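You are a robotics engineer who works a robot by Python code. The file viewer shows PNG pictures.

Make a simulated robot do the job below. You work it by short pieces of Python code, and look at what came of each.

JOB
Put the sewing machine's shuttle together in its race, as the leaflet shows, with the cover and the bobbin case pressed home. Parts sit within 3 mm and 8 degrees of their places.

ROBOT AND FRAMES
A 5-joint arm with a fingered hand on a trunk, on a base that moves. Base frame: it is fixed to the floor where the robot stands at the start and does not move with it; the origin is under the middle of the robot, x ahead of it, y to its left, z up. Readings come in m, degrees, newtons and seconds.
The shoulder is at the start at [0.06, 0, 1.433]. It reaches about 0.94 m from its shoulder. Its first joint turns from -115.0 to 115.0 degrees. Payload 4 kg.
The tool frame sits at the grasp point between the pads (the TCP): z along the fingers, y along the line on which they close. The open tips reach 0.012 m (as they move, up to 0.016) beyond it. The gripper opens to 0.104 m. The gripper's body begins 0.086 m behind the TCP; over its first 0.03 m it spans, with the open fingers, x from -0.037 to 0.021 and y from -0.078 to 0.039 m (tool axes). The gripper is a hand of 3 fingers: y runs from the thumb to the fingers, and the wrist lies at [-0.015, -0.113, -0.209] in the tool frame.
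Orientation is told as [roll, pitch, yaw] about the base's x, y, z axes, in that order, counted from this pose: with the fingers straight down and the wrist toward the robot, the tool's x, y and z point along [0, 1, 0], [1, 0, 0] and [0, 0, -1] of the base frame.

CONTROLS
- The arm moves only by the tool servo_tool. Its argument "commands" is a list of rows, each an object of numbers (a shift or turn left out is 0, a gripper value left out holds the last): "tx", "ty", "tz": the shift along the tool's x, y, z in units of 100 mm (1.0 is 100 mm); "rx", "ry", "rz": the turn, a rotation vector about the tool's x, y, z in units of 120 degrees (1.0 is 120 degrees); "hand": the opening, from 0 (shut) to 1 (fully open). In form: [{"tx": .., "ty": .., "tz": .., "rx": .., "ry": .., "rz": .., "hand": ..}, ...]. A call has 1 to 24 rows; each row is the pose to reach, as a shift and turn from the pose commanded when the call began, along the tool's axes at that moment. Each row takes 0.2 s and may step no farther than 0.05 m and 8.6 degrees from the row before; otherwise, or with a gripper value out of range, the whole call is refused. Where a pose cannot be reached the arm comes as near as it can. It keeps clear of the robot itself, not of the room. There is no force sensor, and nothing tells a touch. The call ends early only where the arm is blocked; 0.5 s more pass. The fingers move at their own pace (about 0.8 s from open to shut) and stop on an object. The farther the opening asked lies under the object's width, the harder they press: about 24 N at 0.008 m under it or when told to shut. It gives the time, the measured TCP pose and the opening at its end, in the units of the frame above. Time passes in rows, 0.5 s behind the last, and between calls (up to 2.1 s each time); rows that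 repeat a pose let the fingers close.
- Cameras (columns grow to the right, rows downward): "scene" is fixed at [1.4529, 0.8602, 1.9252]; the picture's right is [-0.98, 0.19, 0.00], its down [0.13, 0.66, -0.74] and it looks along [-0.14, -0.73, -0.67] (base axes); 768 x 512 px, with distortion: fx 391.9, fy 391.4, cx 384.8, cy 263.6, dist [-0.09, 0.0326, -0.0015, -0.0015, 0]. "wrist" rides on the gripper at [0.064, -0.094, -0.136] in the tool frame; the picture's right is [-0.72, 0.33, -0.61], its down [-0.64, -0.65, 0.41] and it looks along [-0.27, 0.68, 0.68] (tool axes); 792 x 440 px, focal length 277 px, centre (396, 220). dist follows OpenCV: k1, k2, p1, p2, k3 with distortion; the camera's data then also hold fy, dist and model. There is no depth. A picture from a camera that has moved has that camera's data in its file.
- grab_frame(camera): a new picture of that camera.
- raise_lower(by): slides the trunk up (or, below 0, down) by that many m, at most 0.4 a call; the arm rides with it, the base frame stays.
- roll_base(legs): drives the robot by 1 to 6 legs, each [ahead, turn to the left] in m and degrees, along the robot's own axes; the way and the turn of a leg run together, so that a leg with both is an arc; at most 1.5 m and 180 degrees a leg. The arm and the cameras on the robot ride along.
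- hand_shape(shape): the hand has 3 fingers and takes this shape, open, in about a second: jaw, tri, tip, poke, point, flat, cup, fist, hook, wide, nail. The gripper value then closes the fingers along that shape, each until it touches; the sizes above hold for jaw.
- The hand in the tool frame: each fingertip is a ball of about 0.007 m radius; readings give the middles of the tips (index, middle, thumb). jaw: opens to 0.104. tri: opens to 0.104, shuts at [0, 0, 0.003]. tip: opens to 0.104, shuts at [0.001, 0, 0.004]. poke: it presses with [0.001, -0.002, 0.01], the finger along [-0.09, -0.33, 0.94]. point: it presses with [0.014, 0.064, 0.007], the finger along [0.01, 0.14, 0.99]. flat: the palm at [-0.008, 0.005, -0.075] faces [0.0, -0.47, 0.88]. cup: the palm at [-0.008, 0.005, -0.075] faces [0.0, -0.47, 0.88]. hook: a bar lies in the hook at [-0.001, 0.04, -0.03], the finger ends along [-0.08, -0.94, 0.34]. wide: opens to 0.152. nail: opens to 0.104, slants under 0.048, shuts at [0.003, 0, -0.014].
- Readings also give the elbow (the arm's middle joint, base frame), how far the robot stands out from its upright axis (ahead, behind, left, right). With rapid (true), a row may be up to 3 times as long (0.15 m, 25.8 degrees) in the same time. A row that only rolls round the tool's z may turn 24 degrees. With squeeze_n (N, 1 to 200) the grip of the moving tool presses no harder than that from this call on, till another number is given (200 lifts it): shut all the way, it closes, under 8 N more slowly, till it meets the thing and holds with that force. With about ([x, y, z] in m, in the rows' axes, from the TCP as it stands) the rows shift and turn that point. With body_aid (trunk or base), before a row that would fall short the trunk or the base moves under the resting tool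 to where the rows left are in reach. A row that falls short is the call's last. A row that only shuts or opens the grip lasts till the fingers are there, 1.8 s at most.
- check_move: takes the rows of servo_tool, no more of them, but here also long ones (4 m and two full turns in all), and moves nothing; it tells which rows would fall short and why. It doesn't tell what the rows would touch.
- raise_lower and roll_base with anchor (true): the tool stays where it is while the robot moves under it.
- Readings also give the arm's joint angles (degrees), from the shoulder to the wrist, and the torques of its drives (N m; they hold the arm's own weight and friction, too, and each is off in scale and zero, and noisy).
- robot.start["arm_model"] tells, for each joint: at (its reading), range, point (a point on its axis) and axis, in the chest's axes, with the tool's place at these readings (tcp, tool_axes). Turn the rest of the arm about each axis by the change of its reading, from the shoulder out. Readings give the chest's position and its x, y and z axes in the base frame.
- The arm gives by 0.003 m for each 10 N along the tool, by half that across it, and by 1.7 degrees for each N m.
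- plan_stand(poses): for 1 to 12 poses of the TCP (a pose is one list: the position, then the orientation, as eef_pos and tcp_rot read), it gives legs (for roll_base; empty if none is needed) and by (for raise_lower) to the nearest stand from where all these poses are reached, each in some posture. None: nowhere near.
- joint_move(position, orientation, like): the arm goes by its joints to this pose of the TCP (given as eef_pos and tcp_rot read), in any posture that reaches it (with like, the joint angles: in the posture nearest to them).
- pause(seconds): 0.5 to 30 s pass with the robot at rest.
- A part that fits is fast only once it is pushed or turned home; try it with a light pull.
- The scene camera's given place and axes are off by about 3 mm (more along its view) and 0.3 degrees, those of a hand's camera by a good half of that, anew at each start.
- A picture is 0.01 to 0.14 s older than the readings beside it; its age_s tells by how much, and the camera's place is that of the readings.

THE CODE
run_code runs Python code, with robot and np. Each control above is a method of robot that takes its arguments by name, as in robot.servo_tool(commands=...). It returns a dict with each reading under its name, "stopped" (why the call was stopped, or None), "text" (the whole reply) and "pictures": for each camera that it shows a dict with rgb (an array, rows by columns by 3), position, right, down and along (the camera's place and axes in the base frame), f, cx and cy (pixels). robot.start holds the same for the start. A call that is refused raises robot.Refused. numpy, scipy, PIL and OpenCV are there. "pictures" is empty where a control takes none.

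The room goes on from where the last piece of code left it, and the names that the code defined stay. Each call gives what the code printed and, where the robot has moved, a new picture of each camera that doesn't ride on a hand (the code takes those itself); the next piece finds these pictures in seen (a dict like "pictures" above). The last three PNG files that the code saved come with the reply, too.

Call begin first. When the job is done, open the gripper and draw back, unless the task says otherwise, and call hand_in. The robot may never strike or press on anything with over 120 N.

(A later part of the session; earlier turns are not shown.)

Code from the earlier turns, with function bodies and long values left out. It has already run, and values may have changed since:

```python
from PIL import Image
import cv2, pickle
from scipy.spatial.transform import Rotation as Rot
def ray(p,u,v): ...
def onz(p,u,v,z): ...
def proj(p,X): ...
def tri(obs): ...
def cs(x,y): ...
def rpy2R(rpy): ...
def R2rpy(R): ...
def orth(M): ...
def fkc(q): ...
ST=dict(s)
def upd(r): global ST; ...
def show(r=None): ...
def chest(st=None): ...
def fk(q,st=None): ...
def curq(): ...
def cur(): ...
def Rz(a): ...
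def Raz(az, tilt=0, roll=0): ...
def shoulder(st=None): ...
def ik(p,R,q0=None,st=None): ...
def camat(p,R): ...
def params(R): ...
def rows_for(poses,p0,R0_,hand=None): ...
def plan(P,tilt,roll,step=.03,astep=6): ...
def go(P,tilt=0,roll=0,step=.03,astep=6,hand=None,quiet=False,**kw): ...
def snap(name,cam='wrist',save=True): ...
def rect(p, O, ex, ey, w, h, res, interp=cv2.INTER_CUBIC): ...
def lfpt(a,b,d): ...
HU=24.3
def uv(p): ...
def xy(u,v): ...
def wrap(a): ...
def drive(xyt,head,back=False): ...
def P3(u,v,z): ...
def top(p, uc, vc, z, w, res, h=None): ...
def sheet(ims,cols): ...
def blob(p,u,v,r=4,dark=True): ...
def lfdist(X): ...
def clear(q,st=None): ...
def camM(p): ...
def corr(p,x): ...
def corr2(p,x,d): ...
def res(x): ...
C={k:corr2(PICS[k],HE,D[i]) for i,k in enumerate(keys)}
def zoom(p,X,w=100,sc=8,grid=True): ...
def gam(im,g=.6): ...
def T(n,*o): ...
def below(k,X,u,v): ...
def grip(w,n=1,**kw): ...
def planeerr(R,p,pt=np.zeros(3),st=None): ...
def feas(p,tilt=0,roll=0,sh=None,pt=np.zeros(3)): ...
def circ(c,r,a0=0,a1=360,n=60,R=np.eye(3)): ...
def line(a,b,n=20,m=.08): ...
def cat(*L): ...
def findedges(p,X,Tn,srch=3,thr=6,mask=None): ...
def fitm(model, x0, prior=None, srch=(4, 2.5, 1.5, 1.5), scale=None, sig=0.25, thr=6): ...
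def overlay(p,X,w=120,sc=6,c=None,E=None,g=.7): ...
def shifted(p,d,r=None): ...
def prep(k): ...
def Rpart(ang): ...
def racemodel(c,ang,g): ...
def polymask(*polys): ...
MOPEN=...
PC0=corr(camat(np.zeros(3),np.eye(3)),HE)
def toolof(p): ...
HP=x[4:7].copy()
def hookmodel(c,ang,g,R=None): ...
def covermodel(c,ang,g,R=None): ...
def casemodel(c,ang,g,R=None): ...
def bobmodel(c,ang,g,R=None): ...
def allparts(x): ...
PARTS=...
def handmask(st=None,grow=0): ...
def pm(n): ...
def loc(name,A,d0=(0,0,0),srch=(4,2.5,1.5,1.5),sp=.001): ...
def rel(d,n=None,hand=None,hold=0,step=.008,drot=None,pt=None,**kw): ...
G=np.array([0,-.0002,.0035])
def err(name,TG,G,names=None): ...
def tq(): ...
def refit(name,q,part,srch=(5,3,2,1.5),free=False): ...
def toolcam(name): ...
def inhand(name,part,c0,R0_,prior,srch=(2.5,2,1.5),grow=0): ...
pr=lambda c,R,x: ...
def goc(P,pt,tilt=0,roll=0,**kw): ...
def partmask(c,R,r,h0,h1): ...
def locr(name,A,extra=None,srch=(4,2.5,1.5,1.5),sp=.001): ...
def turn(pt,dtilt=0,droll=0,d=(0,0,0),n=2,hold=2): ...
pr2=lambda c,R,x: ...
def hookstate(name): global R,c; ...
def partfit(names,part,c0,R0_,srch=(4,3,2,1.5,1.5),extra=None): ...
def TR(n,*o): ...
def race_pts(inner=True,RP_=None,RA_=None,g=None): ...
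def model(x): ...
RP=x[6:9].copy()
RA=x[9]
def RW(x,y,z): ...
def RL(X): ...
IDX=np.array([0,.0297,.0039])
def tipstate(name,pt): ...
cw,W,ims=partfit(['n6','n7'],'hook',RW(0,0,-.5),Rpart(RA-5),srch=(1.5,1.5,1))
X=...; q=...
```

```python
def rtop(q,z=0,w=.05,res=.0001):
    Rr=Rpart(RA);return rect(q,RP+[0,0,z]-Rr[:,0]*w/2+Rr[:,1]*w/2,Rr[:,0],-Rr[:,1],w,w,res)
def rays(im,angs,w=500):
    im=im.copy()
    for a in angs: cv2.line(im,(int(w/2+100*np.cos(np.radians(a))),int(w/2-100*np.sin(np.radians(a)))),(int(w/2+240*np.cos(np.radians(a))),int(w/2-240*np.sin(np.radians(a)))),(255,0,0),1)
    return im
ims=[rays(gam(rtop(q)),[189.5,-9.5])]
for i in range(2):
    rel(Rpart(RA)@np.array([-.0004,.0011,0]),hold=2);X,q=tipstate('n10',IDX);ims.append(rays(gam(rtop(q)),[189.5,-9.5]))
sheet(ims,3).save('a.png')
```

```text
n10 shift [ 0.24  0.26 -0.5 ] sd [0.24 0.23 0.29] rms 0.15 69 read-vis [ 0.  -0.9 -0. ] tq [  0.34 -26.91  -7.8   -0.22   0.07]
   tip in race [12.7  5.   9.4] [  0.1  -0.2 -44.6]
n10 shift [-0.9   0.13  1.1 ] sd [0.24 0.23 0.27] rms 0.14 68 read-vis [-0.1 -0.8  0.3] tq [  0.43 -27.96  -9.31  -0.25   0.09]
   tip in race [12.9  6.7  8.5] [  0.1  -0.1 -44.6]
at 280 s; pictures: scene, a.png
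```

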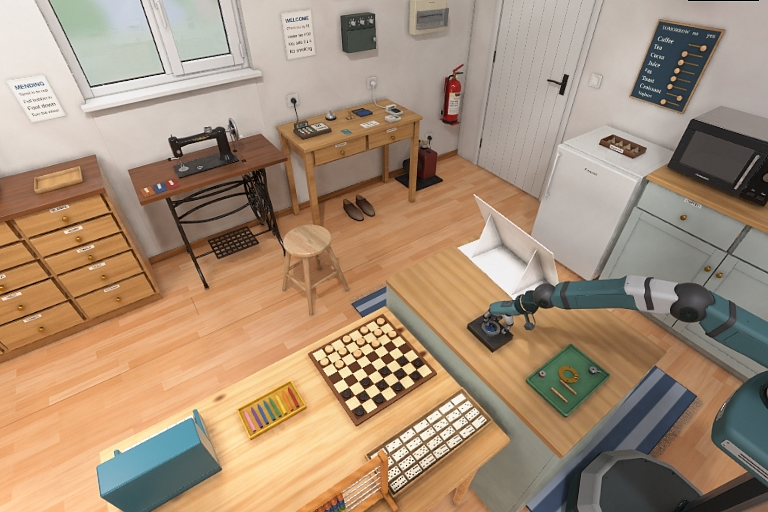

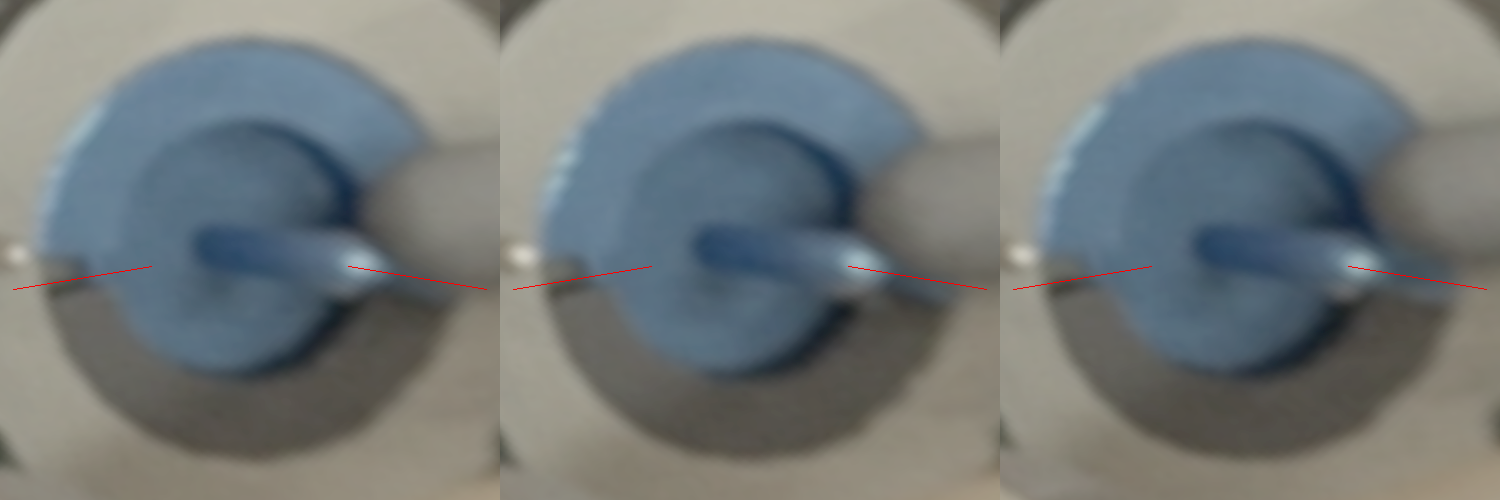

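```python
rel([0,0,.02],step=.005)
def polar(q,c,z,r0,r1,a0,a1,ang):
    A,Rr_=np.meshgrid(np.arange(a0,a1,.1),np.arange(r0,r1,.00004))
    X=np.stack([Rr_*np.cos(np.radians(A)),Rr_*np.sin(np.radians(A)),0*A+z],-1).reshape(-1,3)@Rpart(ang).T+c
    u=proj(q,X).astype(np.float32).reshape(A.shape+(2,));im=gam(cv2.remap(q['rgb'],u[...,0],u[...,1],cv2.INTER_CUBIC))
    for a in range(int(a0),int(a1),5): cv2.line(im,(int((a-a0)*10),0),(int((a-a0)*10),12),(255,0,0));cv2.putText(im,str(a),(int((a-a0)*10)-8,26),0,.4,(255,0,0))
    return im
ims=[]
for k,c_,a_,z_ in [('R6',RP,RA,0),('n7',RP,RA,0),('n6',RP,RA,0),('T5',HP,HU-8.37,0.0006),('T2',HP,HU-8.37,0.0006)]:
    ims+= [polar(C[k],c_,z_,.012,.022,-35,15,a_),polar(C[k],c_,z_,.012,.022,165,215,a_)]
sheet(ims,2).save('b.png')
```

```text
at 281 s; pictures: scene, b.png
```

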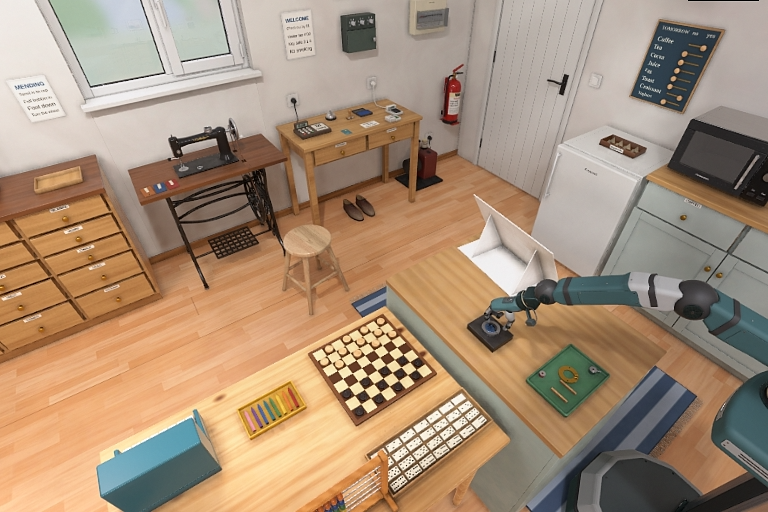

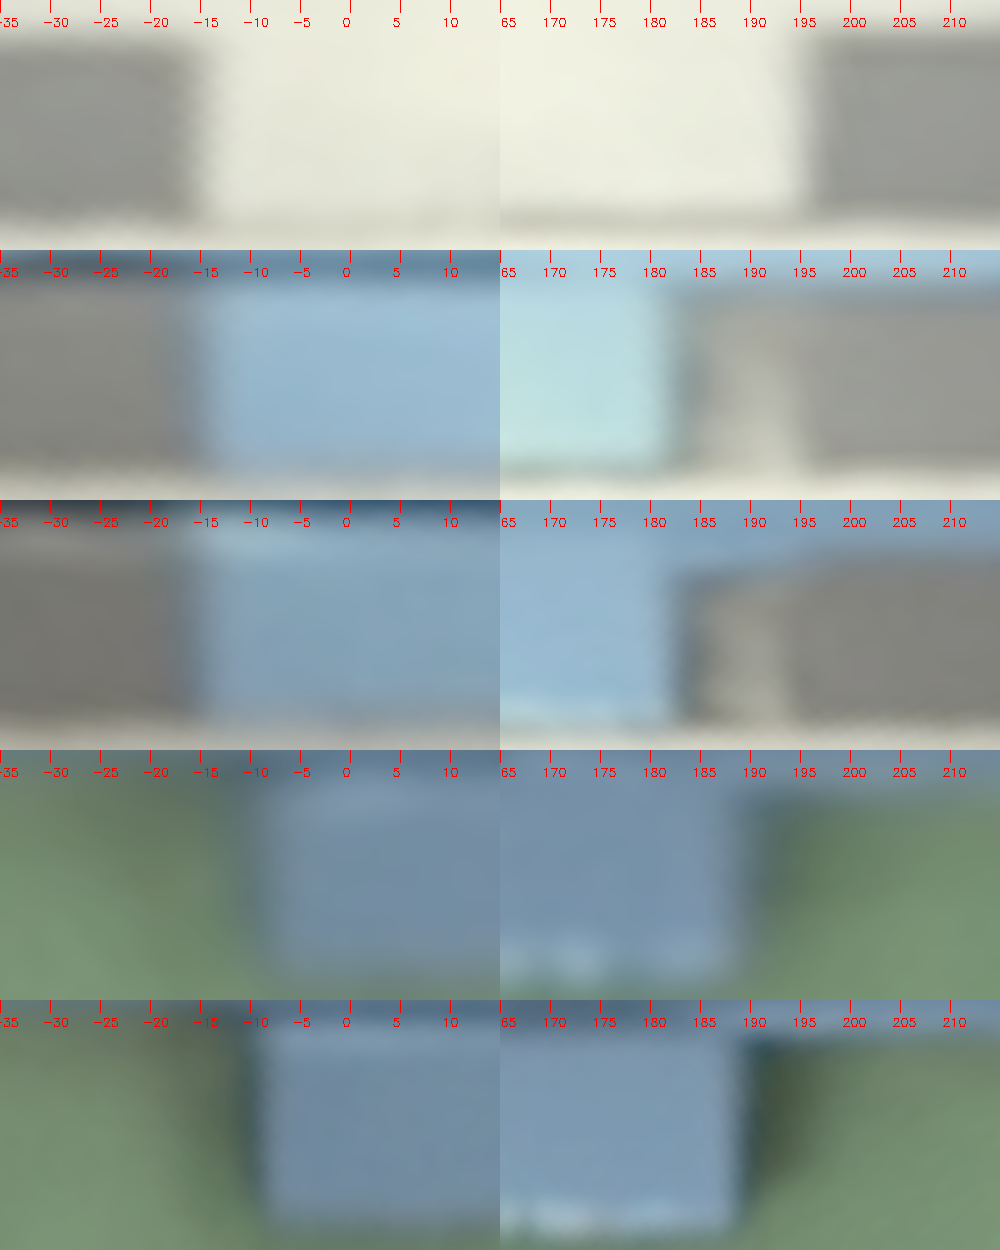

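```python
grip(.014,3)
goc(RW(0,0,24),G,0,4,step=.01);upd(robot.pause(seconds=.5));X,q=tipstate('m1',G)
rel(RW(0,0,13)-X,step=.004,hold=2);X,q=tipstate('m1',G)
rel(RW(0,0,9.6)-X,step=.002,hold=2);X,q=tipstate('m1',G)
for i in range(3):
    e=RL(X)-[0,0,9.4]
    if np.abs(e).max()<.5: break
    rel(-Rpart(RA)@e*.0007,hold=2);X,q=tipstate('m1',G)
sheet([gam(zoom(q,RP,106,8)[0],1)],1).save('a.png')
```

```text
t 283.8 pos [0.9304, 0.0942, 0.8853] rpy [2.3, 0.4, -47.8] open 0.0143 q [-23.2, 70.9, 47.9, 25.4, 4.5] base [0.3484, 0.6631, -67.1] chestz 1.1465 stop None
m1 shift [0.13 0.19 0.89] sd [0.23 0.21 0.24] rms 0.11 91 read-vis [-0.3 -0.3 -0.7] tq [  0.88 -30.33  -9.85  -0.43   0.08]
   tip in race [-1.7  0.1 24.8] [  2.3   0.4 -47.7]
m1 shift [-0.89  1.72  0.08] sd [0.22 0.2  0.23] rms 0.15 87 read-vis [-0.7 -2.3  0.3] tq [  0.97 -29.73 -10.27  -0.38   0.08]
   tip in race [ 0.2  0.2 13.9] [  2.3   0.4 -47.8]
m1 shift [-0.04  0.14  0.21] sd [0.22 0.19 0.22] rms 0.17 88 read-vis [ 0.  -0.7  0.6] tq [  0.85 -29.84  -8.98  -0.37   0.09]
   tip in race [ 1.  -0.8  9.7] [  2.2   0.3 -47.9]
m1 shift [-0.19  0.77 -0.72] sd [0.21 0.19 0.22] rms 0.11 87 read-vis [ 0.4 -0.7  0.6] tq [  0.31 -28.41  -8.82  -0.3    0.09]
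   tip in race [0.6 0.3 9.6] [  2.2   0.3 -47.7]
m1 shift [-0.19  0.81 -0.77] sd [0.21 0.19 0.22] rms 0.12 87 read-vis [ 0.4 -0.7  0.7] tq [  0.63 -28.06  -7.83  -0.17   0.05]
   tip in race [0.2 0.4 9.6] [  2.2   0.2 -47.7]
at 289 s; pictures: scene, a.png
```

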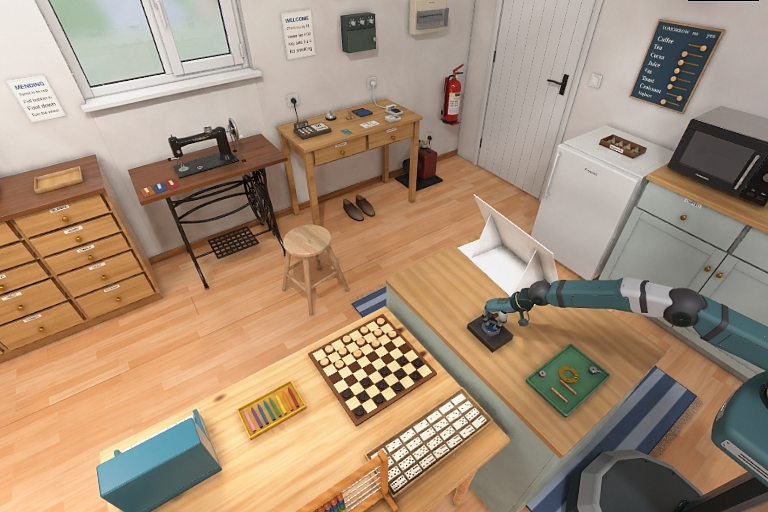

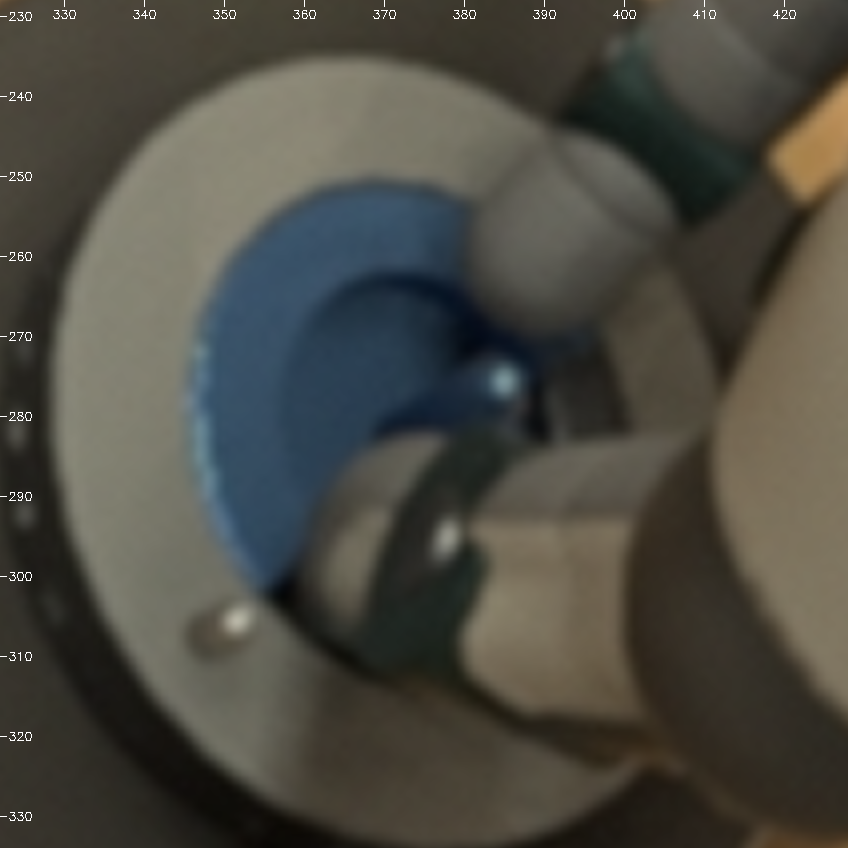

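```python
rel([0,0,.001],hold=1)
r=grip(0,5,squeeze_n=5);X,q=tipstate('m2',G);print(ST['fingertips'])
ims=[rays(gam(rtop(q)),[189,-9])]
for i in range(2):
    turn(G,0,-4,n=3);X,q=tipstate('m3',G);print(ST['fingertips']);ims.append(rays(gam(rtop(q)),[189,-9]))
sheet(ims,3).save('b.png')
```

```text
m2 shift [-0.45  1.25 -0.43] sd [0.22 0.2  0.22] rms 0.18 84 read-vis [-0.3 -0.9  0. ] tq [  1.27 -28.71  -8.55  -0.01   0.03]
   tip in race [-0.2  0.6  9.9] [  2.3   0.3 -47.8]
[[0.0023, 0.0056, 0.004], [-0.0087, -0.0035, -0.0561], [-0.0006, -0.0101, 0.003]]
m3 shift [-0.81  0.49  1.04] sd [0.21 0.19 0.22] rms 0.14 87 read-vis [-0.2 -1.3  0.1] tq [  1.14 -29.47  -8.79  -0.21   0.06]
   tip in race [ 0.1  0.8 10.2] [ -0.    0.1 -44.4]
[[0.0009, 0.0051, 0.0044], [-0.0093, -0.0032, -0.0551], [-0.0001, -0.011, 0.0026]]
m3 shift [0.36 0.55 1.03] sd [0.21 0.19 0.22] rms 0.11 87 read-vis [-0.2 -1.3  0.2] tq [  1.5  -29.47  -8.97  -0.16   0.08]
   tip in race [ 0.   0.7 10.2] [ -2.5   0.2 -41. ]
[[0.0009, 0.0051, 0.0044], [-0.0095, -0.0028, -0.0539], [0.0011, -0.0112, 0.0028]]
at 294 s; pictures: scene, b.png
```

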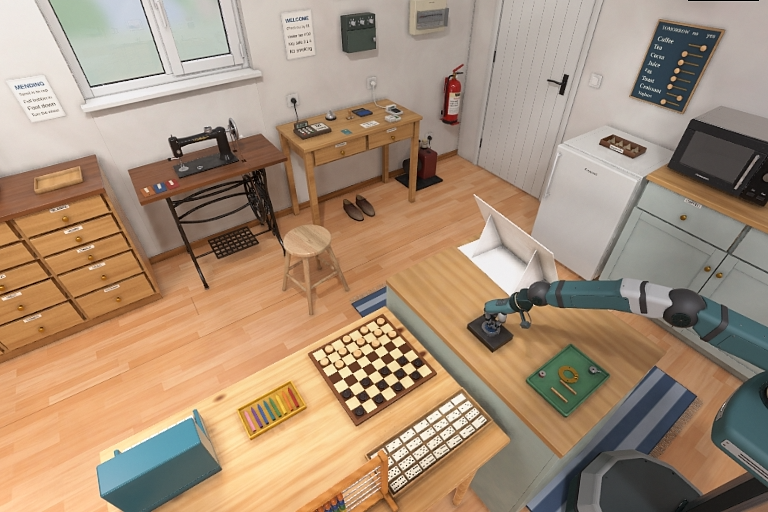

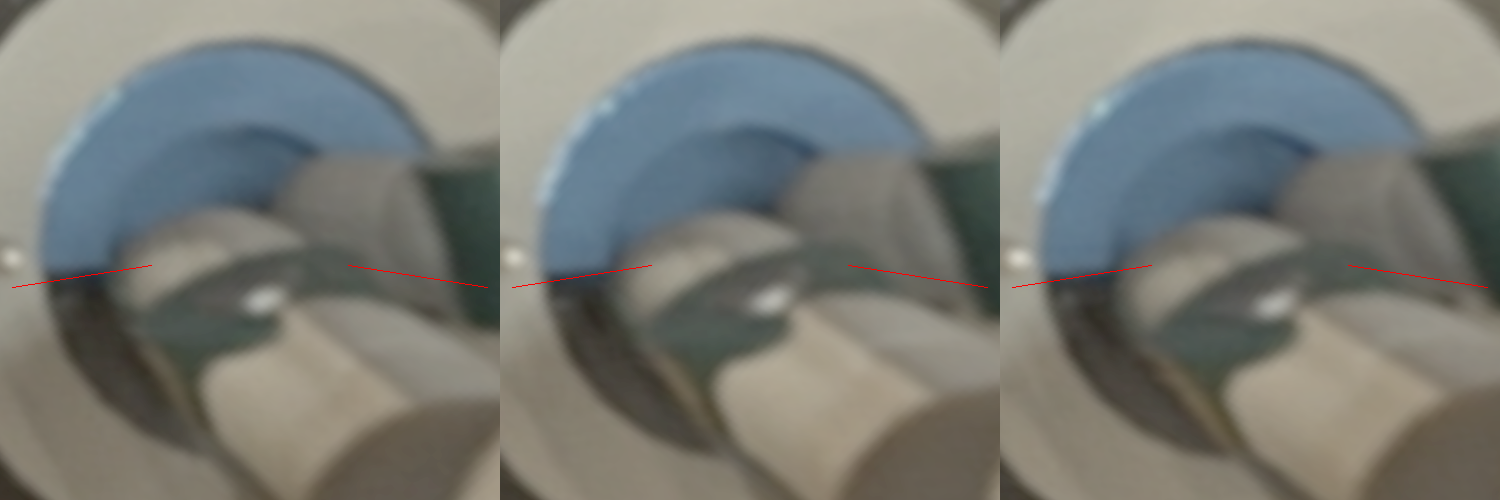

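```python
turn(G,0,-3,n=3)
grip(.016,4)
rel([0,0,.02],step=.005)
go(P3(.40,-.44,.905),-8,25,step=.015);upd(robot.pause(seconds=.5));locr('m4',race_pts(False))
sheet([polar(C['m4'],RP,0,.012,.022,-35,15,RA),polar(C['m4'],RP,0,.012,.022,165,215,RA),rays(gam(rtop(C['m4'])),[189,-9]),gam(zoom(C['m4'],RP,100,5)[0],1)],2).save('a.png')
```

```text
t 300.5 pos [0.8861, 0.0638, 0.9042] rpy [12.0, 10.1, -69.6] open 0.0188 q [-18.4, 71.3, 42.4, 38.2, 25.5] base [0.3484, 0.6631, -67.1] chestz 1.1465 stop None
m4 shift [ 0.69 -0.83  0.74] sd [0.25 0.24 0.2 ] rms 0.14 128 read-vis [-0.4  0.  -0.6] tq [  0.76 -30.39  -9.88  -0.36   0.07]
at 301 s; pictures: scene, a.png
```

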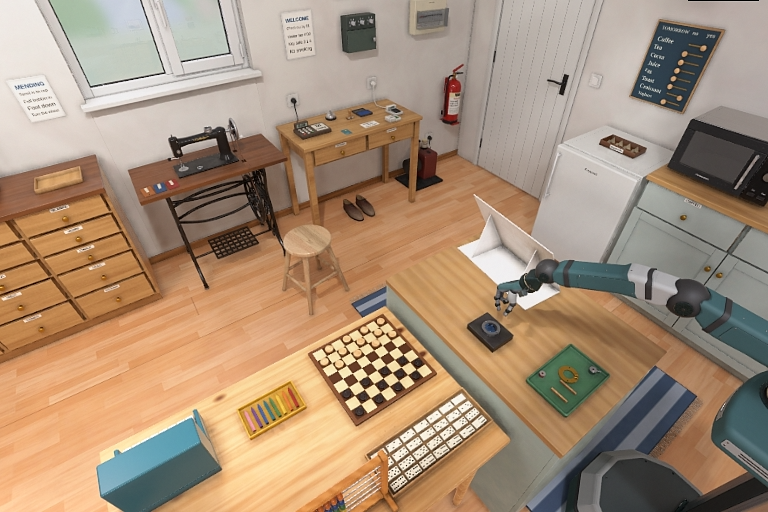

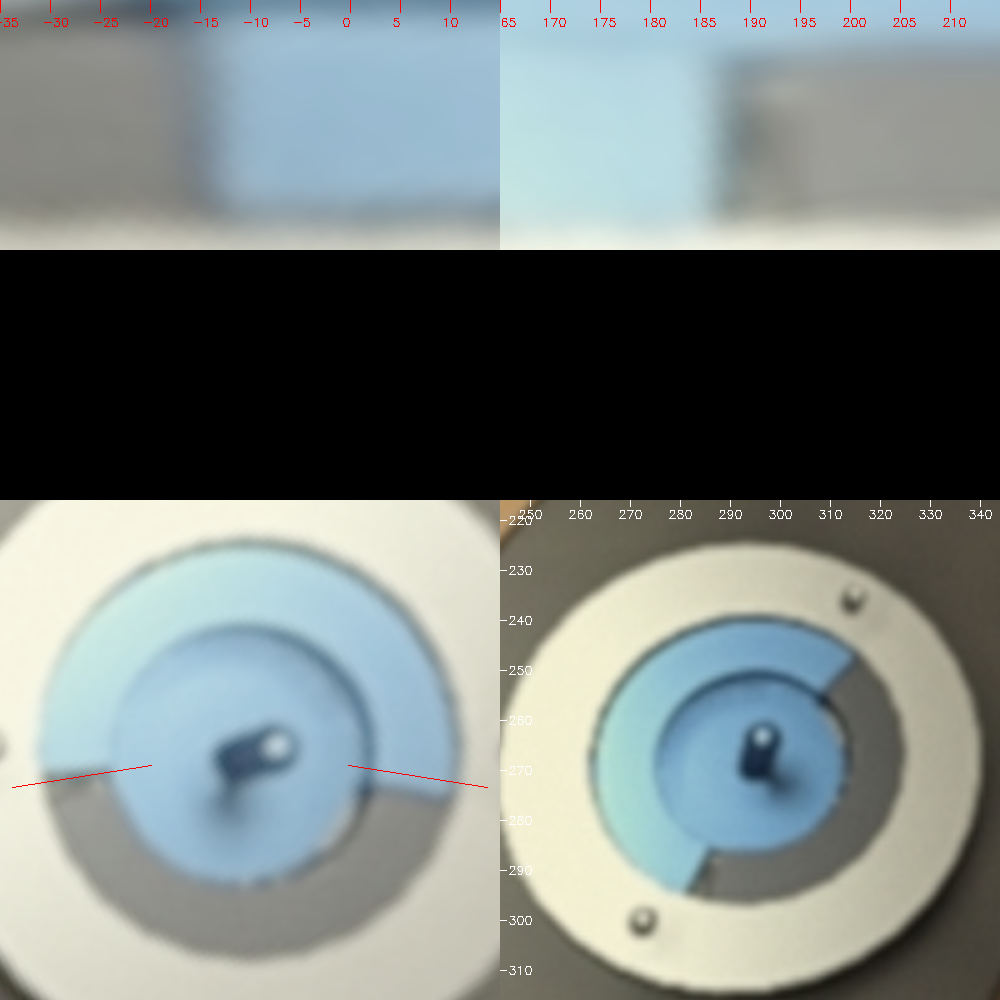

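```python
go(P3(.40,-.40,.93),0,0,quiet=True)
CV=PARTS['cover']['c'].copy()
go(np.r_[CV[:2],.90],0,0)
upd(robot.hand_shape(shape='tri'));grip(.068,4,squeeze_n=200);print(ST['fingertips'])
go(np.r_[CV[:2],.86],0,0,step=.01);upd(robot.pause(seconds=.5))
del PARTS['hook']
def casemodel(c,ang,g,R=None):
    Ro,Ri,w,L=g;R=Rpart(ang) if R is None else R;c=np.array(c);e=lambda a,b:c+R@np.array([a,b,0])
    return cat(circ(c,Ro,105,340,36,R),circ(c,Ro,20,75,9,R),circ(c,Ri,40,320,12,R),line(e(w,Ro+.001),e(w,L),10),line(e(-w,Ro+.001),e(-w,L),10),line(e(-w,L),e(w,L),2,.4))
ks=['T1','T2','T5','T9','T10','T11','T12']
d=PARTS['case']
x,sd,rms,n_,E=fitm(lambda x:[(C[k],*[a[-22:] for a in casemodel(np.r_[d['c'][:2],x[3]],x[0],[d['g'][0],d['g'][1],x[1],x[2]])],MOPEN) for k in ks],[HU+130,.0018,.0265,.8383],srch=(3,2,1.5))
print(x,x[0]-HU,sd,rms);d['a']=x[0];d['g']=np.r_[d['g'][:2],x[1:3]];d['m']=casemodel
Z0=np.zeros(3)
e,q=err('c1',np.r_[CV[:2],.839],Z0)
Image.fromarray(overlay(q,q['A'][0],240,4,c=(330,270),E=q['E'])).save('b.png')
```

```text
t 305.8 pos [0.7364, 0.3085, 0.8996] rpy [0.0, -0.1, -42.3] open 0.0188 q [-25.6, 31.1, 127.2, -14.6, 0.9] base [0.3484, 0.6631, -67.1] chestz 1.1465 stop None
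[[0.0088, 0.0412, 0.0033], [-0.0092, 0.0411, 0.0046], [0.0002, -0.042, 0.0031]]
t 309.4 pos [0.7399, 0.3065, 0.86] rpy [0.1, -0.1, -42.3] open 0.0688 q [-25.7, 38.1, 125.2, -19.5, 0.9] base [0.3484, 0.6631, -67.1] chestz 1.1465 stop None
[150.5649   0.0019   0.0258   0.8363] 126.26493655848152 [0.1517 0.     0.0001 0.0001] 0.3562411258939554
c1 cam shift mm [-0.32 -0.68 -0.61] sd [0.27 0.23 0.21] rms 0.32 190
  err mm [-0.02  0.31 20.23] tool axes [  0.3   -0.17 -20.23] reading-vision [ 0.4 -0.1  1.1] rpy [  0.23  -0.16 -42.41]
at 310 s; pictures: scene, b.png
```

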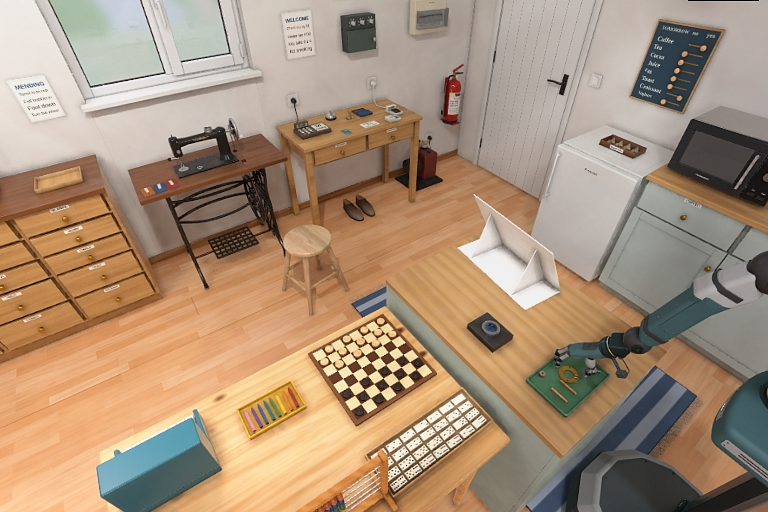

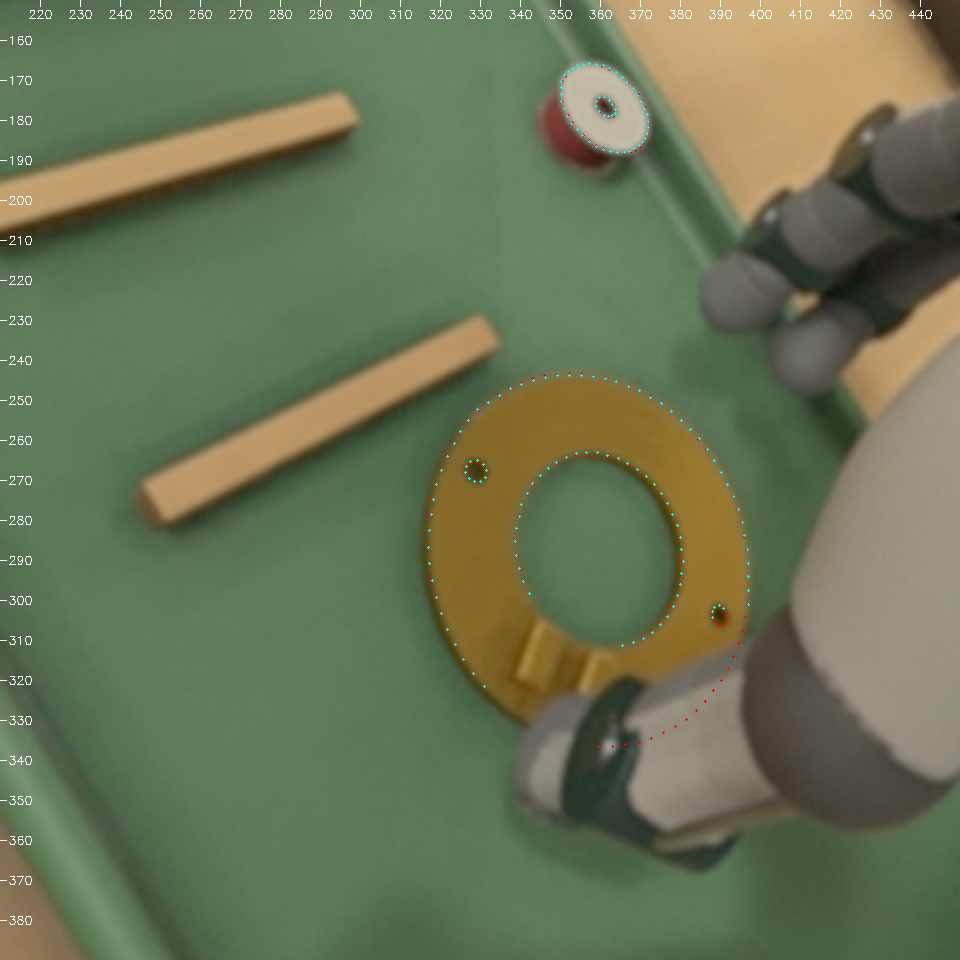

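```python
TG=np.r_[CV[:2],.8252]
e,q=err('c2',TG,Z0)
rel(-e+[0,0,.017],step=.004,hold=2);e,q=err('c2',TG,Z0);t0=tq();print(t0)
for i in range(8):
    rel([-e[0]*.5,-e[1]*.5,-.001],hold=2);e,q=err('c3',TG,Z0);print(tq()-t0)
    if tq()[3]-t0[3]>.15 or (tq()-t0)[2]>1.0: break
sheet([gam(zoom(q,(375,285),160,6)[0],.8)],1).save('a.png')
```

```text
c2 cam shift mm [-0.31 -0.67 -0.6 ] sd [0.27 0.23 0.21] rms 0.29 190
  err mm [-0.01  0.32 34.04] tool axes [  0.36  -0.13 -34.04] reading-vision [ 0.4 -0.2  1.1] rpy [  0.22  -0.16 -42.41]
c2 cam shift mm [ 0.72  0.61 -0.11] sd [0.25 0.21 0.21] rms 0.36 175
  err mm [-0.62 -0.09 17.05] tool axes [ -0.43  -0.36 -17.05] reading-vision [ 0.3 -0.   0.1] rpy [  0.17  -0.13 -42.46]
[  0.6  -19.39  -5.36  -0.45   0.11]
c3 cam shift mm [ 0.19 -0.32  0.89] sd [0.25 0.21 0.2 ] rms 0.33 175
  err mm [-0.43  0.11 16.12] tool axes [ -0.16  -0.36 -16.12] reading-vision [ 1.2 -1.4  0.5] rpy [  0.16  -0.1  -42.47]
[ 0.06 -0.09  0.11 -0.03 -0.01]
c3 cam shift mm [-0.25 -0.37 -0.14] sd [0.25 0.21 0.2 ] rms 0.34 175
  err mm [-0.14  0.11 14.67] tool axes [  0.03  -0.14 -14.67] reading-vision [-0.2  0.3 -0.2] rpy [  0.16  -0.16 -42.4 ]
[ 0.1  -1.01  0.62  0.07 -0.01]
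c3 cam shift mm [-0.29 -0.39  0.43] sd [0.25 0.21 0.2 ] rms 0.38 174
  err mm [-0.17  0.48 14.18] tool axes [  0.25  -0.4  -14.18] reading-vision [ 0.4 -0.4 -0.7] rpy [  0.07  -0.18 -42.44]
[ 0.1  -0.15  0.15 -0.01 -0.03]
c3 cam shift mm [ 0.25 -0.61 -0.75] sd [0.25 0.21 0.2 ] rms 0.37 171
  err mm [ 0.82  0.36 13.5 ] tool axes [  0.87   0.4  -13.49] reading-vision [-0.8 -0.5  0.4] rpy [  0.21  -0.15 -42.4 ]
[ 0.41 -1.02  0.79 -0.02 -0.03]
c3 cam shift mm [-0.14 -0.47 -0.74] sd [0.25 0.21 0.2 ] rms 0.35 172
  err mm [ 0.42  0.47 13.12] tool axes [  0.68   0.03 -13.12] reading-vision [-0.4 -0.6  0.4] rpy [  0.21  -0.16 -42.42]
[ 0.18 -0.51  0.37  0.02 -0.03]
c3 cam shift mm [-0.08  0.95  0.45] sd [0.25 0.21 0.2 ] rms 0.38 171
  err mm [ 0.47  0.48 11.91] tool axes [  0.71   0.06 -11.9 ] reading-vision [ 0.6 -0.3 -0.2] rpy [  0.21  -0.16 -42.47]
[ 0.23 -0.05  0.58  0.05 -0.02]
c3 cam shift mm [-0.73 -0.15 -0.25] sd [0.25 0.2  0.2 ] rms 0.37 174
  err mm [-0.8  -0.74 11.55] tool axes [ -1.07  -0.04 -11.55] reading-vision [ 0.8 -0.3 -0.4] rpy [  0.08  -0.27 -42.49]
[-0.03  0.23  0.64  0.24  0.  ]
at 317 s; pictures: scene, a.png
```

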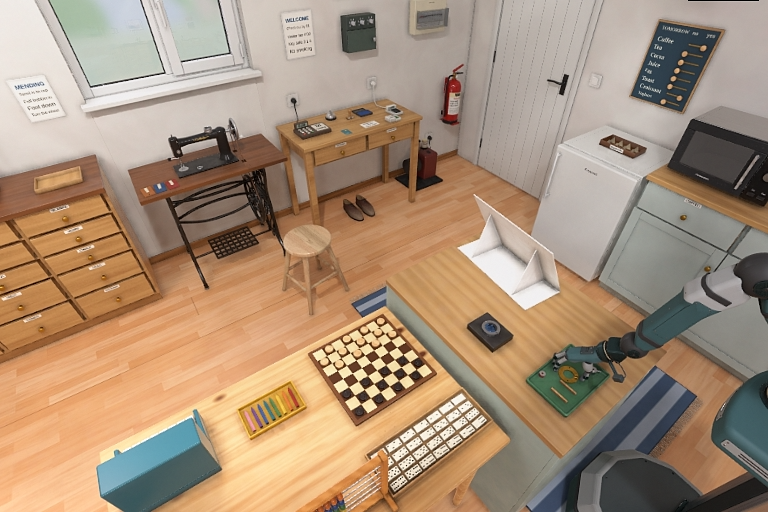

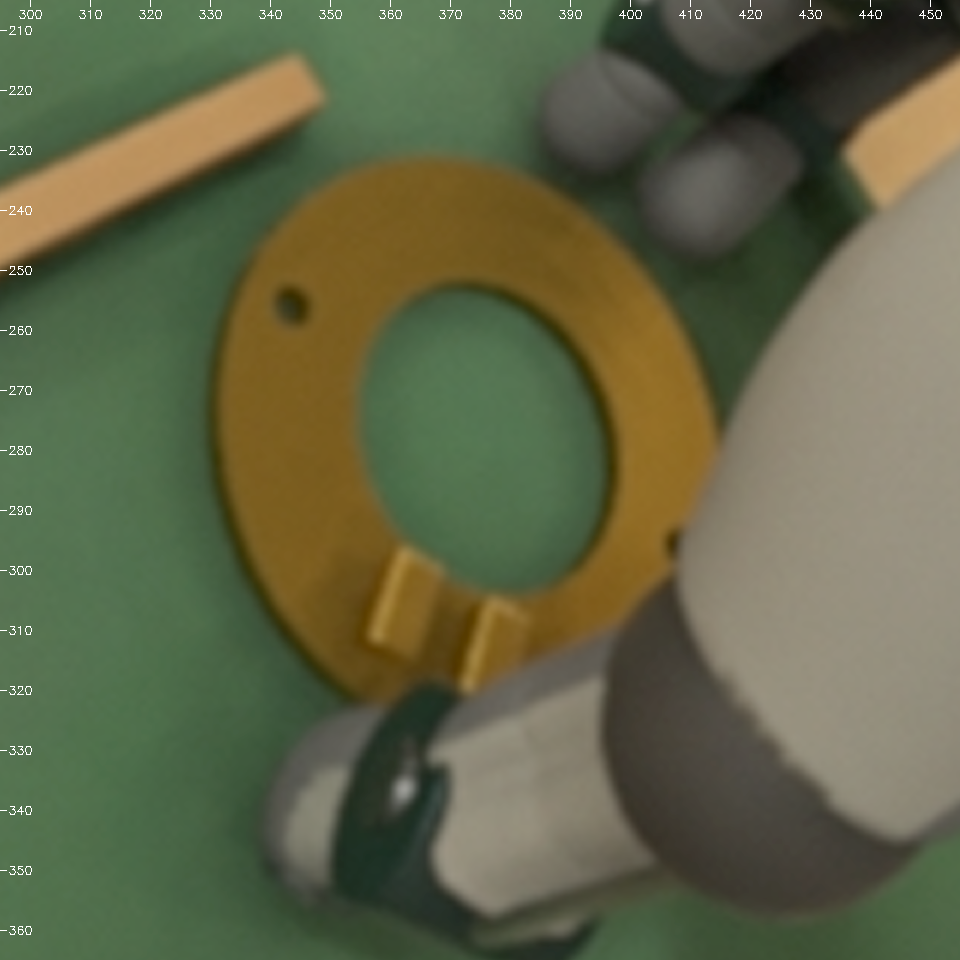

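```python
r=grip(.045,6,squeeze_n=8);print(r['opening'],r['fingertips'],tq())
e,q=err('c4',TG,Z0,['case','bob']);ims=[overlay(q,pm('cover')[0],160,5,c=(375,285))]
rel([0,0,.005],step=.002,hold=2);print(ST['opening'],ST['fingertips'],tq())
e,q=err('c5',TG,Z0,['case','bob']);ims.append(overlay(q,pm('cover')[0],160,5,c=(375,285)))
sheet(ims,2).save('b.png')
```

```text
0.0498 [[0.0091, 0.0311, 0.0035], [-0.0092, 0.033, 0.0042], [0.0003, -0.0334, 0.0028]] [  0.34 -17.8   -4.28  -0.23   0.1 ]
c4 cam shift mm [ 0.   -0.52  0.74] sd [0.29 0.23 0.22] rms 0.17 80
  err mm [-0.79 -0.42 12.68] tool axes [ -0.82  -0.23 -12.68] reading-vision [ 0.5 -0.1 -0.1] rpy [  0.13  -0.34 -42.49]
0.0445 [[0.0088, 0.0292, 0.0038], [-0.0083, 0.0309, 0.0041], [0.0004, -0.0265, 0.0029]] [  0.83 -17.14  -3.34  -0.13   0.03]
c5 cam shift mm [-0.01 -0.26 -0.88] sd [0.3  0.23 0.22] rms 0.15 80
  err mm [-0.18 -0.95 16.87] tool axes [ -0.81   0.56 -16.87] reading-vision [ 0.7  1.3 -1.2] rpy [  0.03  -0.16 -42.49]
at 320 s; pictures: scene, b.png
```

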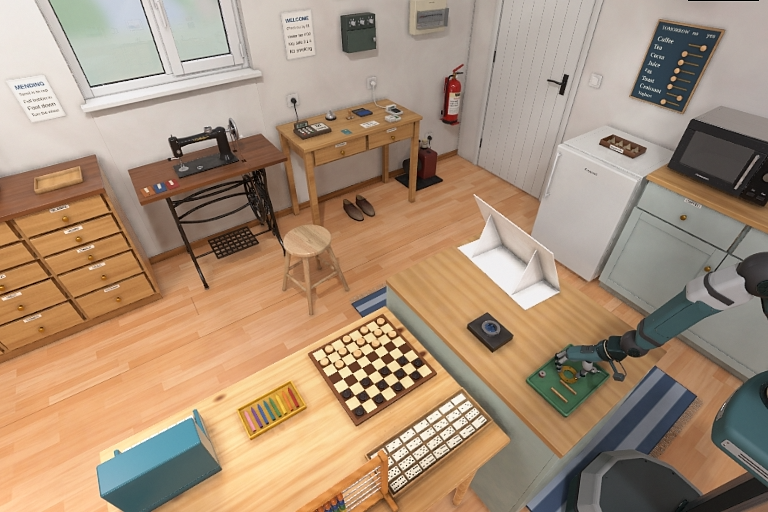

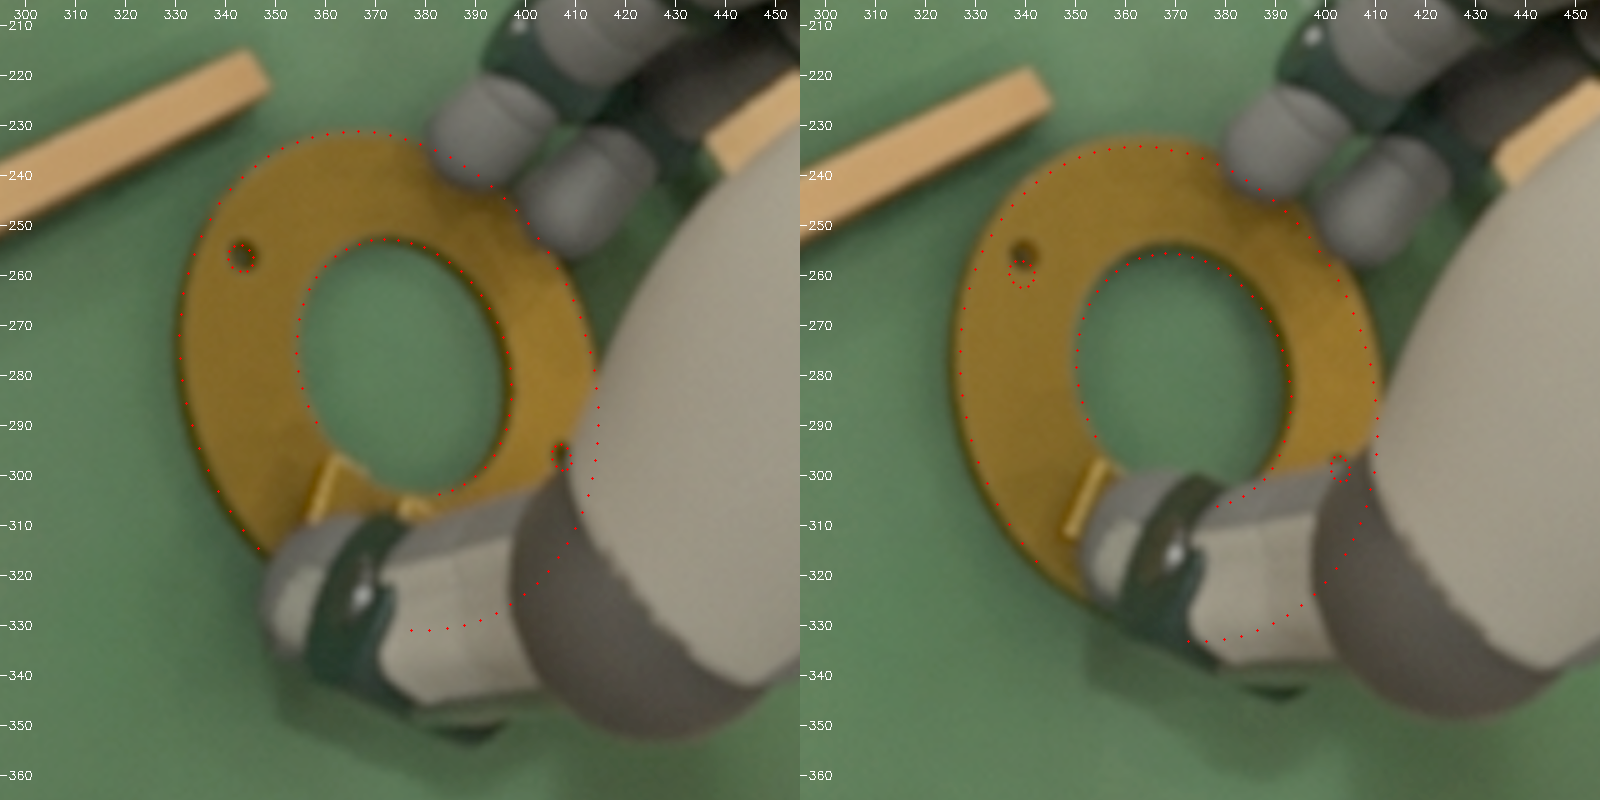

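```python
grip(.068,4,squeeze_n=200)
rel([0,0,.04]);
upd(robot.hand_shape(shape='nail'));grip(.024,5);print(ST['fingertips'])
e,q=err('c6',TG,Z0,['case','bob']);E=refit('c6',q,'cover')
def stickmodel(c,ang,w,L):
    R=Rpart(ang);cs_=[np.array(c)+R@np.array([sx*L,sy*w,0]) for sx,sy in [(-1,-1),(1,-1),(1,1),(-1,1)]]
    return cat(line(cs_[0],cs_[1],14),line(cs_[1],cs_[2],3,.3),line(cs_[2],cs_[3],14),line(cs_[3],cs_[0],3,.3))
ks=['T1','T2','T3','T4','T5','T6','T8','T13']
def model(x): return [(C[k],*cat(stickmodel([x[0],x[1],x[6]],x[2],x[7],x[8]),stickmodel([x[3],x[4],x[6]],x[5],x[7],x[8])),MOPEN) for k in ks]
x,sd,rms,n_,E2=fitm(model,np.r_[xy(.408,-.127),HU,xy(.453,-.127),HU,.8332,.003,.03],srch=(4,3,2,1.5))
print(uv(x[:2]),uv(x[3:5]),x,rms);SK=x.copy()
A=cat(stickmodel([x[0],x[1],x[6]],x[2],x[7],x[8]),stickmodel([x[3],x[4],x[6]],x[5],x[7],x[8]))
sheet([overlay(q,np.r_[pm('cover')[0],A[0]],260,3,c=(300,280)),overlay(C['T13'],A[0],130,6)],2).save('a.png')
def onplane(p,u,v,nrm,dd):
    o,d=ray(p,u,v);return o+d*(dd-o@nrm)/(d@nrm)
for n_,px in dict(nailtip=(397.5,252),knuckle=(368,322),thumbtip=(388,288)).items(): print(n_,onplane(PC0,*px,np.array([1,0,0]),.002))
```

```text
[[0.0016, 0.0199, -0.0144], [-0.0087, -0.0036, -0.0472], [0.0025, -0.02, -0.015]]
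c6 cam shift mm [ 0.1  -0.19 -0.76] sd [0.33 0.27 0.24] rms 0.18 89
  err mm [-0.38 -0.76 54.86] tool axes [ -0.72   0.47 -54.86] reading-vision [ 0.9 -0.1  1. ] rpy [  0.1   -0.24 -42.43]
cover moved [-2.38  0.87] 2.99 rms 0.53 25 [0.0002 0.0002 0.9662]
[ 0.4072 -0.128 ] [ 0.4531 -0.1281] [ 0.7658  0.3499 24.2978  0.8076  0.3687 24.3232  0.8332  0.0032  0.03  ] 0.1282307726840554
nailtip [ 0.002   0.0149 -0.0057]
knuckle [ 0.002  -0.0347 -0.0064]
thumbtip [ 0.002  -0.0151 -0.0126]
at 327 s; pictures: scene, a.png
```

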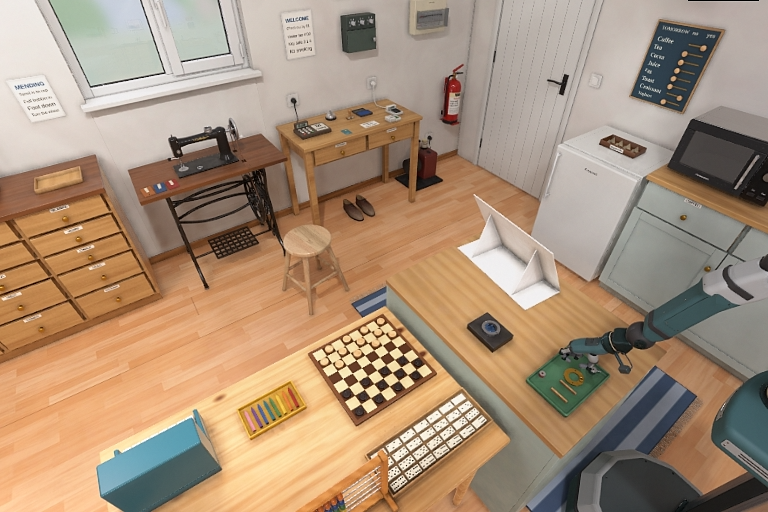

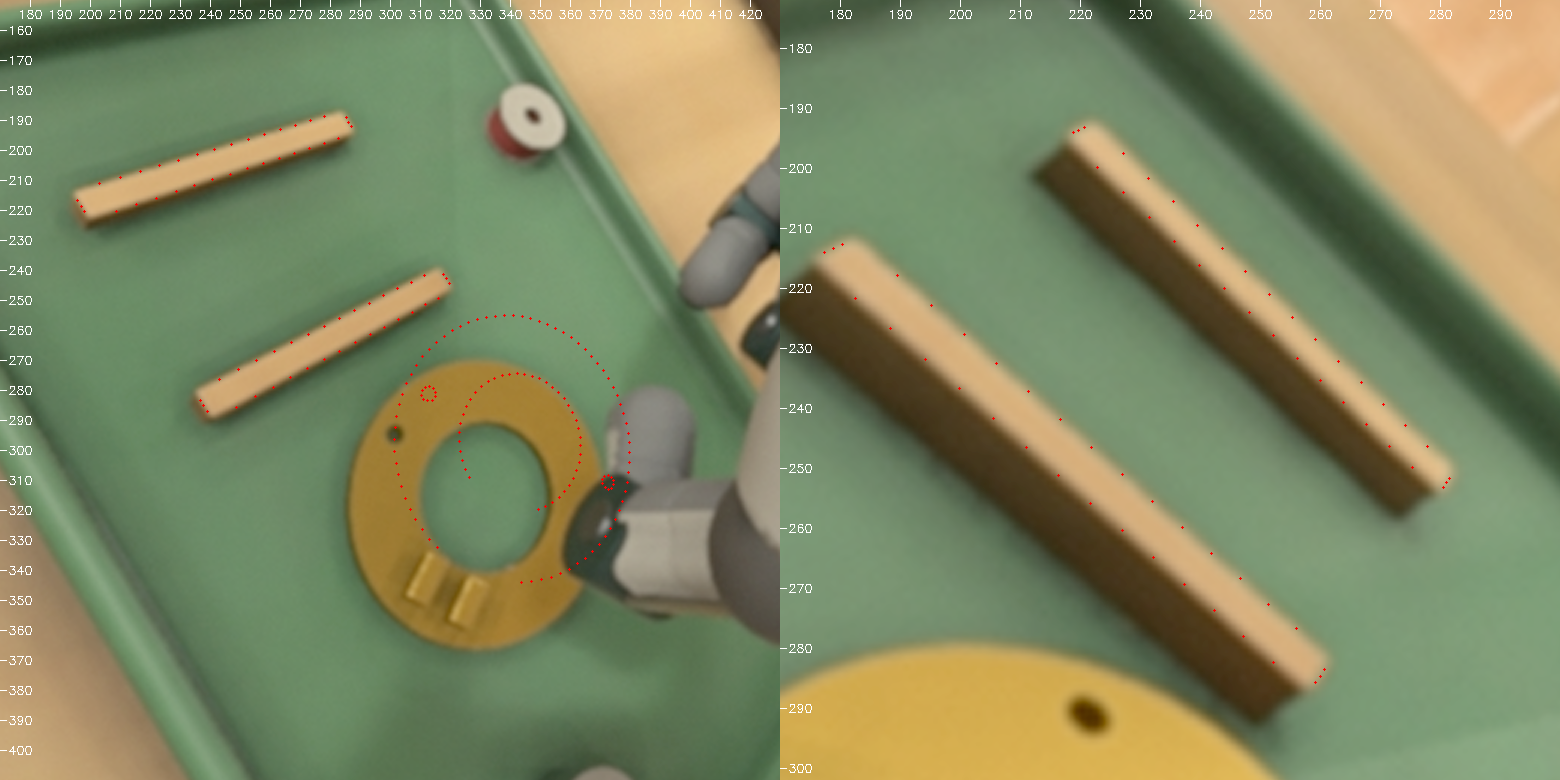

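```python
PARTS['sticks']=dict(c=SK,a=0,g=None,m=lambda x,a,g:cat(stickmodel([x[0],x[1],x[6]],x[2],x[7],x[8]),stickmodel([x[3],x[4],x[6]],x[5],x[7],x[8])))
REF=['case','bob','sticks']
e,q=err('c6',TG,Z0,REF)
d=PARTS['cover'];d['c']=onz(q,331.5,315.5,d['c'][2]);h=onz(q,301.5,294.5,d['c'][2]);d['a']=np.degrees(np.arctan2(*(h-d['c'])[1::-1]))+90
E=refit('c6',q,'cover',srch=(3,2,1.5));print(uv(d['c']),d['a']-HU)
Image.fromarray(overlay(q,pm('cover')[0],130,6,E=E)).save('b.png')
```

```text
c6 cam shift mm [-0.13 -0.3  -0.85] sd [0.25 0.25 0.17] rms 0.2 157
  err mm [-0.47 -0.85 54.77] tool axes [ -0.82   0.48 -54.78] reading-vision [1.  0.  1.1] rpy [  0.13  -0.27 -42.4 ]
cover moved [ 0.44 -1.4 ] 2.84 rms 0.31 111 [0.0001 0.0001 0.3959]
[ 0.3581 -0.1405] 115.84072146237212
at 327 s; pictures: b.png
```

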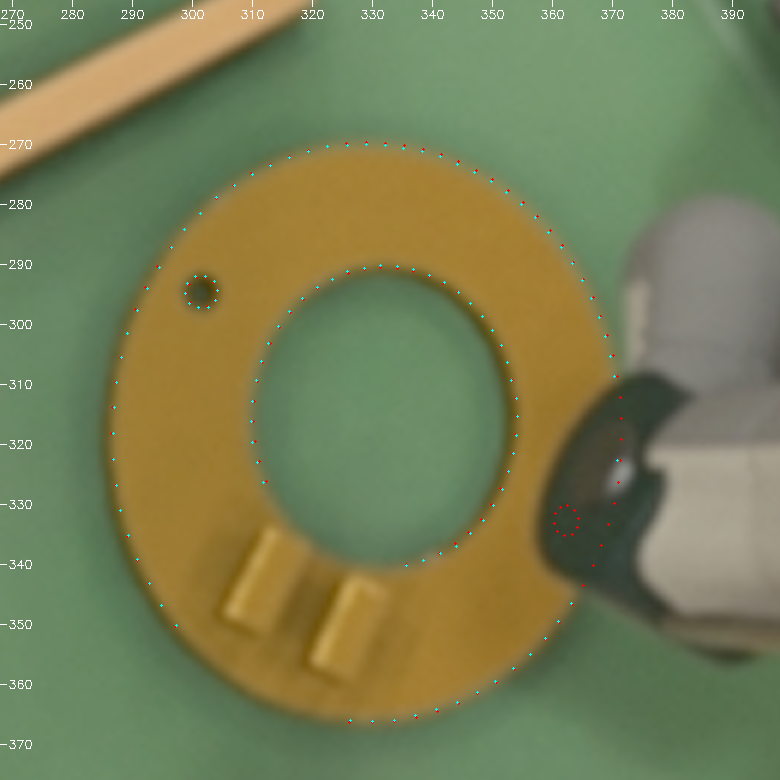

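```python
rel([0,0,.04],step=.02)
p0=cur()[0]
r=upd(robot.roll_base(legs=[[0,float(wrap(HU-ST['robot x, y, heading'][2]))]],anchor=True));show();print(r['text'],uv(r['robot x, y, heading']),cur()[0]-p0)
```

```text
t 331.6 pos [0.7363, 0.3013, 0.9195] rpy [-0.4, 0.0, -43.2] open 0.0238 q [-7.0, 28.0, 127.4, -11.5, -0.7] base [0.3454, 0.6637, -50.9] chestz 1.1469 stop None
time: 331.6
eef_pos: [0.7363, 0.3013, 0.9195]
tcp_rot: [-0.4, 0.0, -43.2]
opening: 0.0238
shape: nail
fingertips: [[0.0016, 0.0199, -0.0144], [-0.0087, -0.0036, -0.0472], [0.0025, -0.02, -0.015]]
joint angles: [-7.0, 28.0, 0.0, 127.4, 0.0, -11.5, -0.7]
joint torques: [1.12, -16.98, -0.76, -6.19, -0.03, -0.42, 0.06]
elbow: [0.5247, 0.4822, 1.4277]
trunk travel left (down, up): [-0.657, 0.333]
robot x, y, heading: [0.3454, 0.6637, -50.9]
stands out: [0.585, 0.29, 0.326, 0.326]
chest position: [0.3359, 0.6764, 1.1469]
chest axes: [[0.6302, -0.7762, 0.0156], [0.7763, 0.6303, -0.0001], [-0.0097, 0.0122, 0.9999]]
cut short: leg 1 [0.1532 0.331 ] [-0.0035 -0.0048  0.0017]
at 332 s; pictures: scene
```

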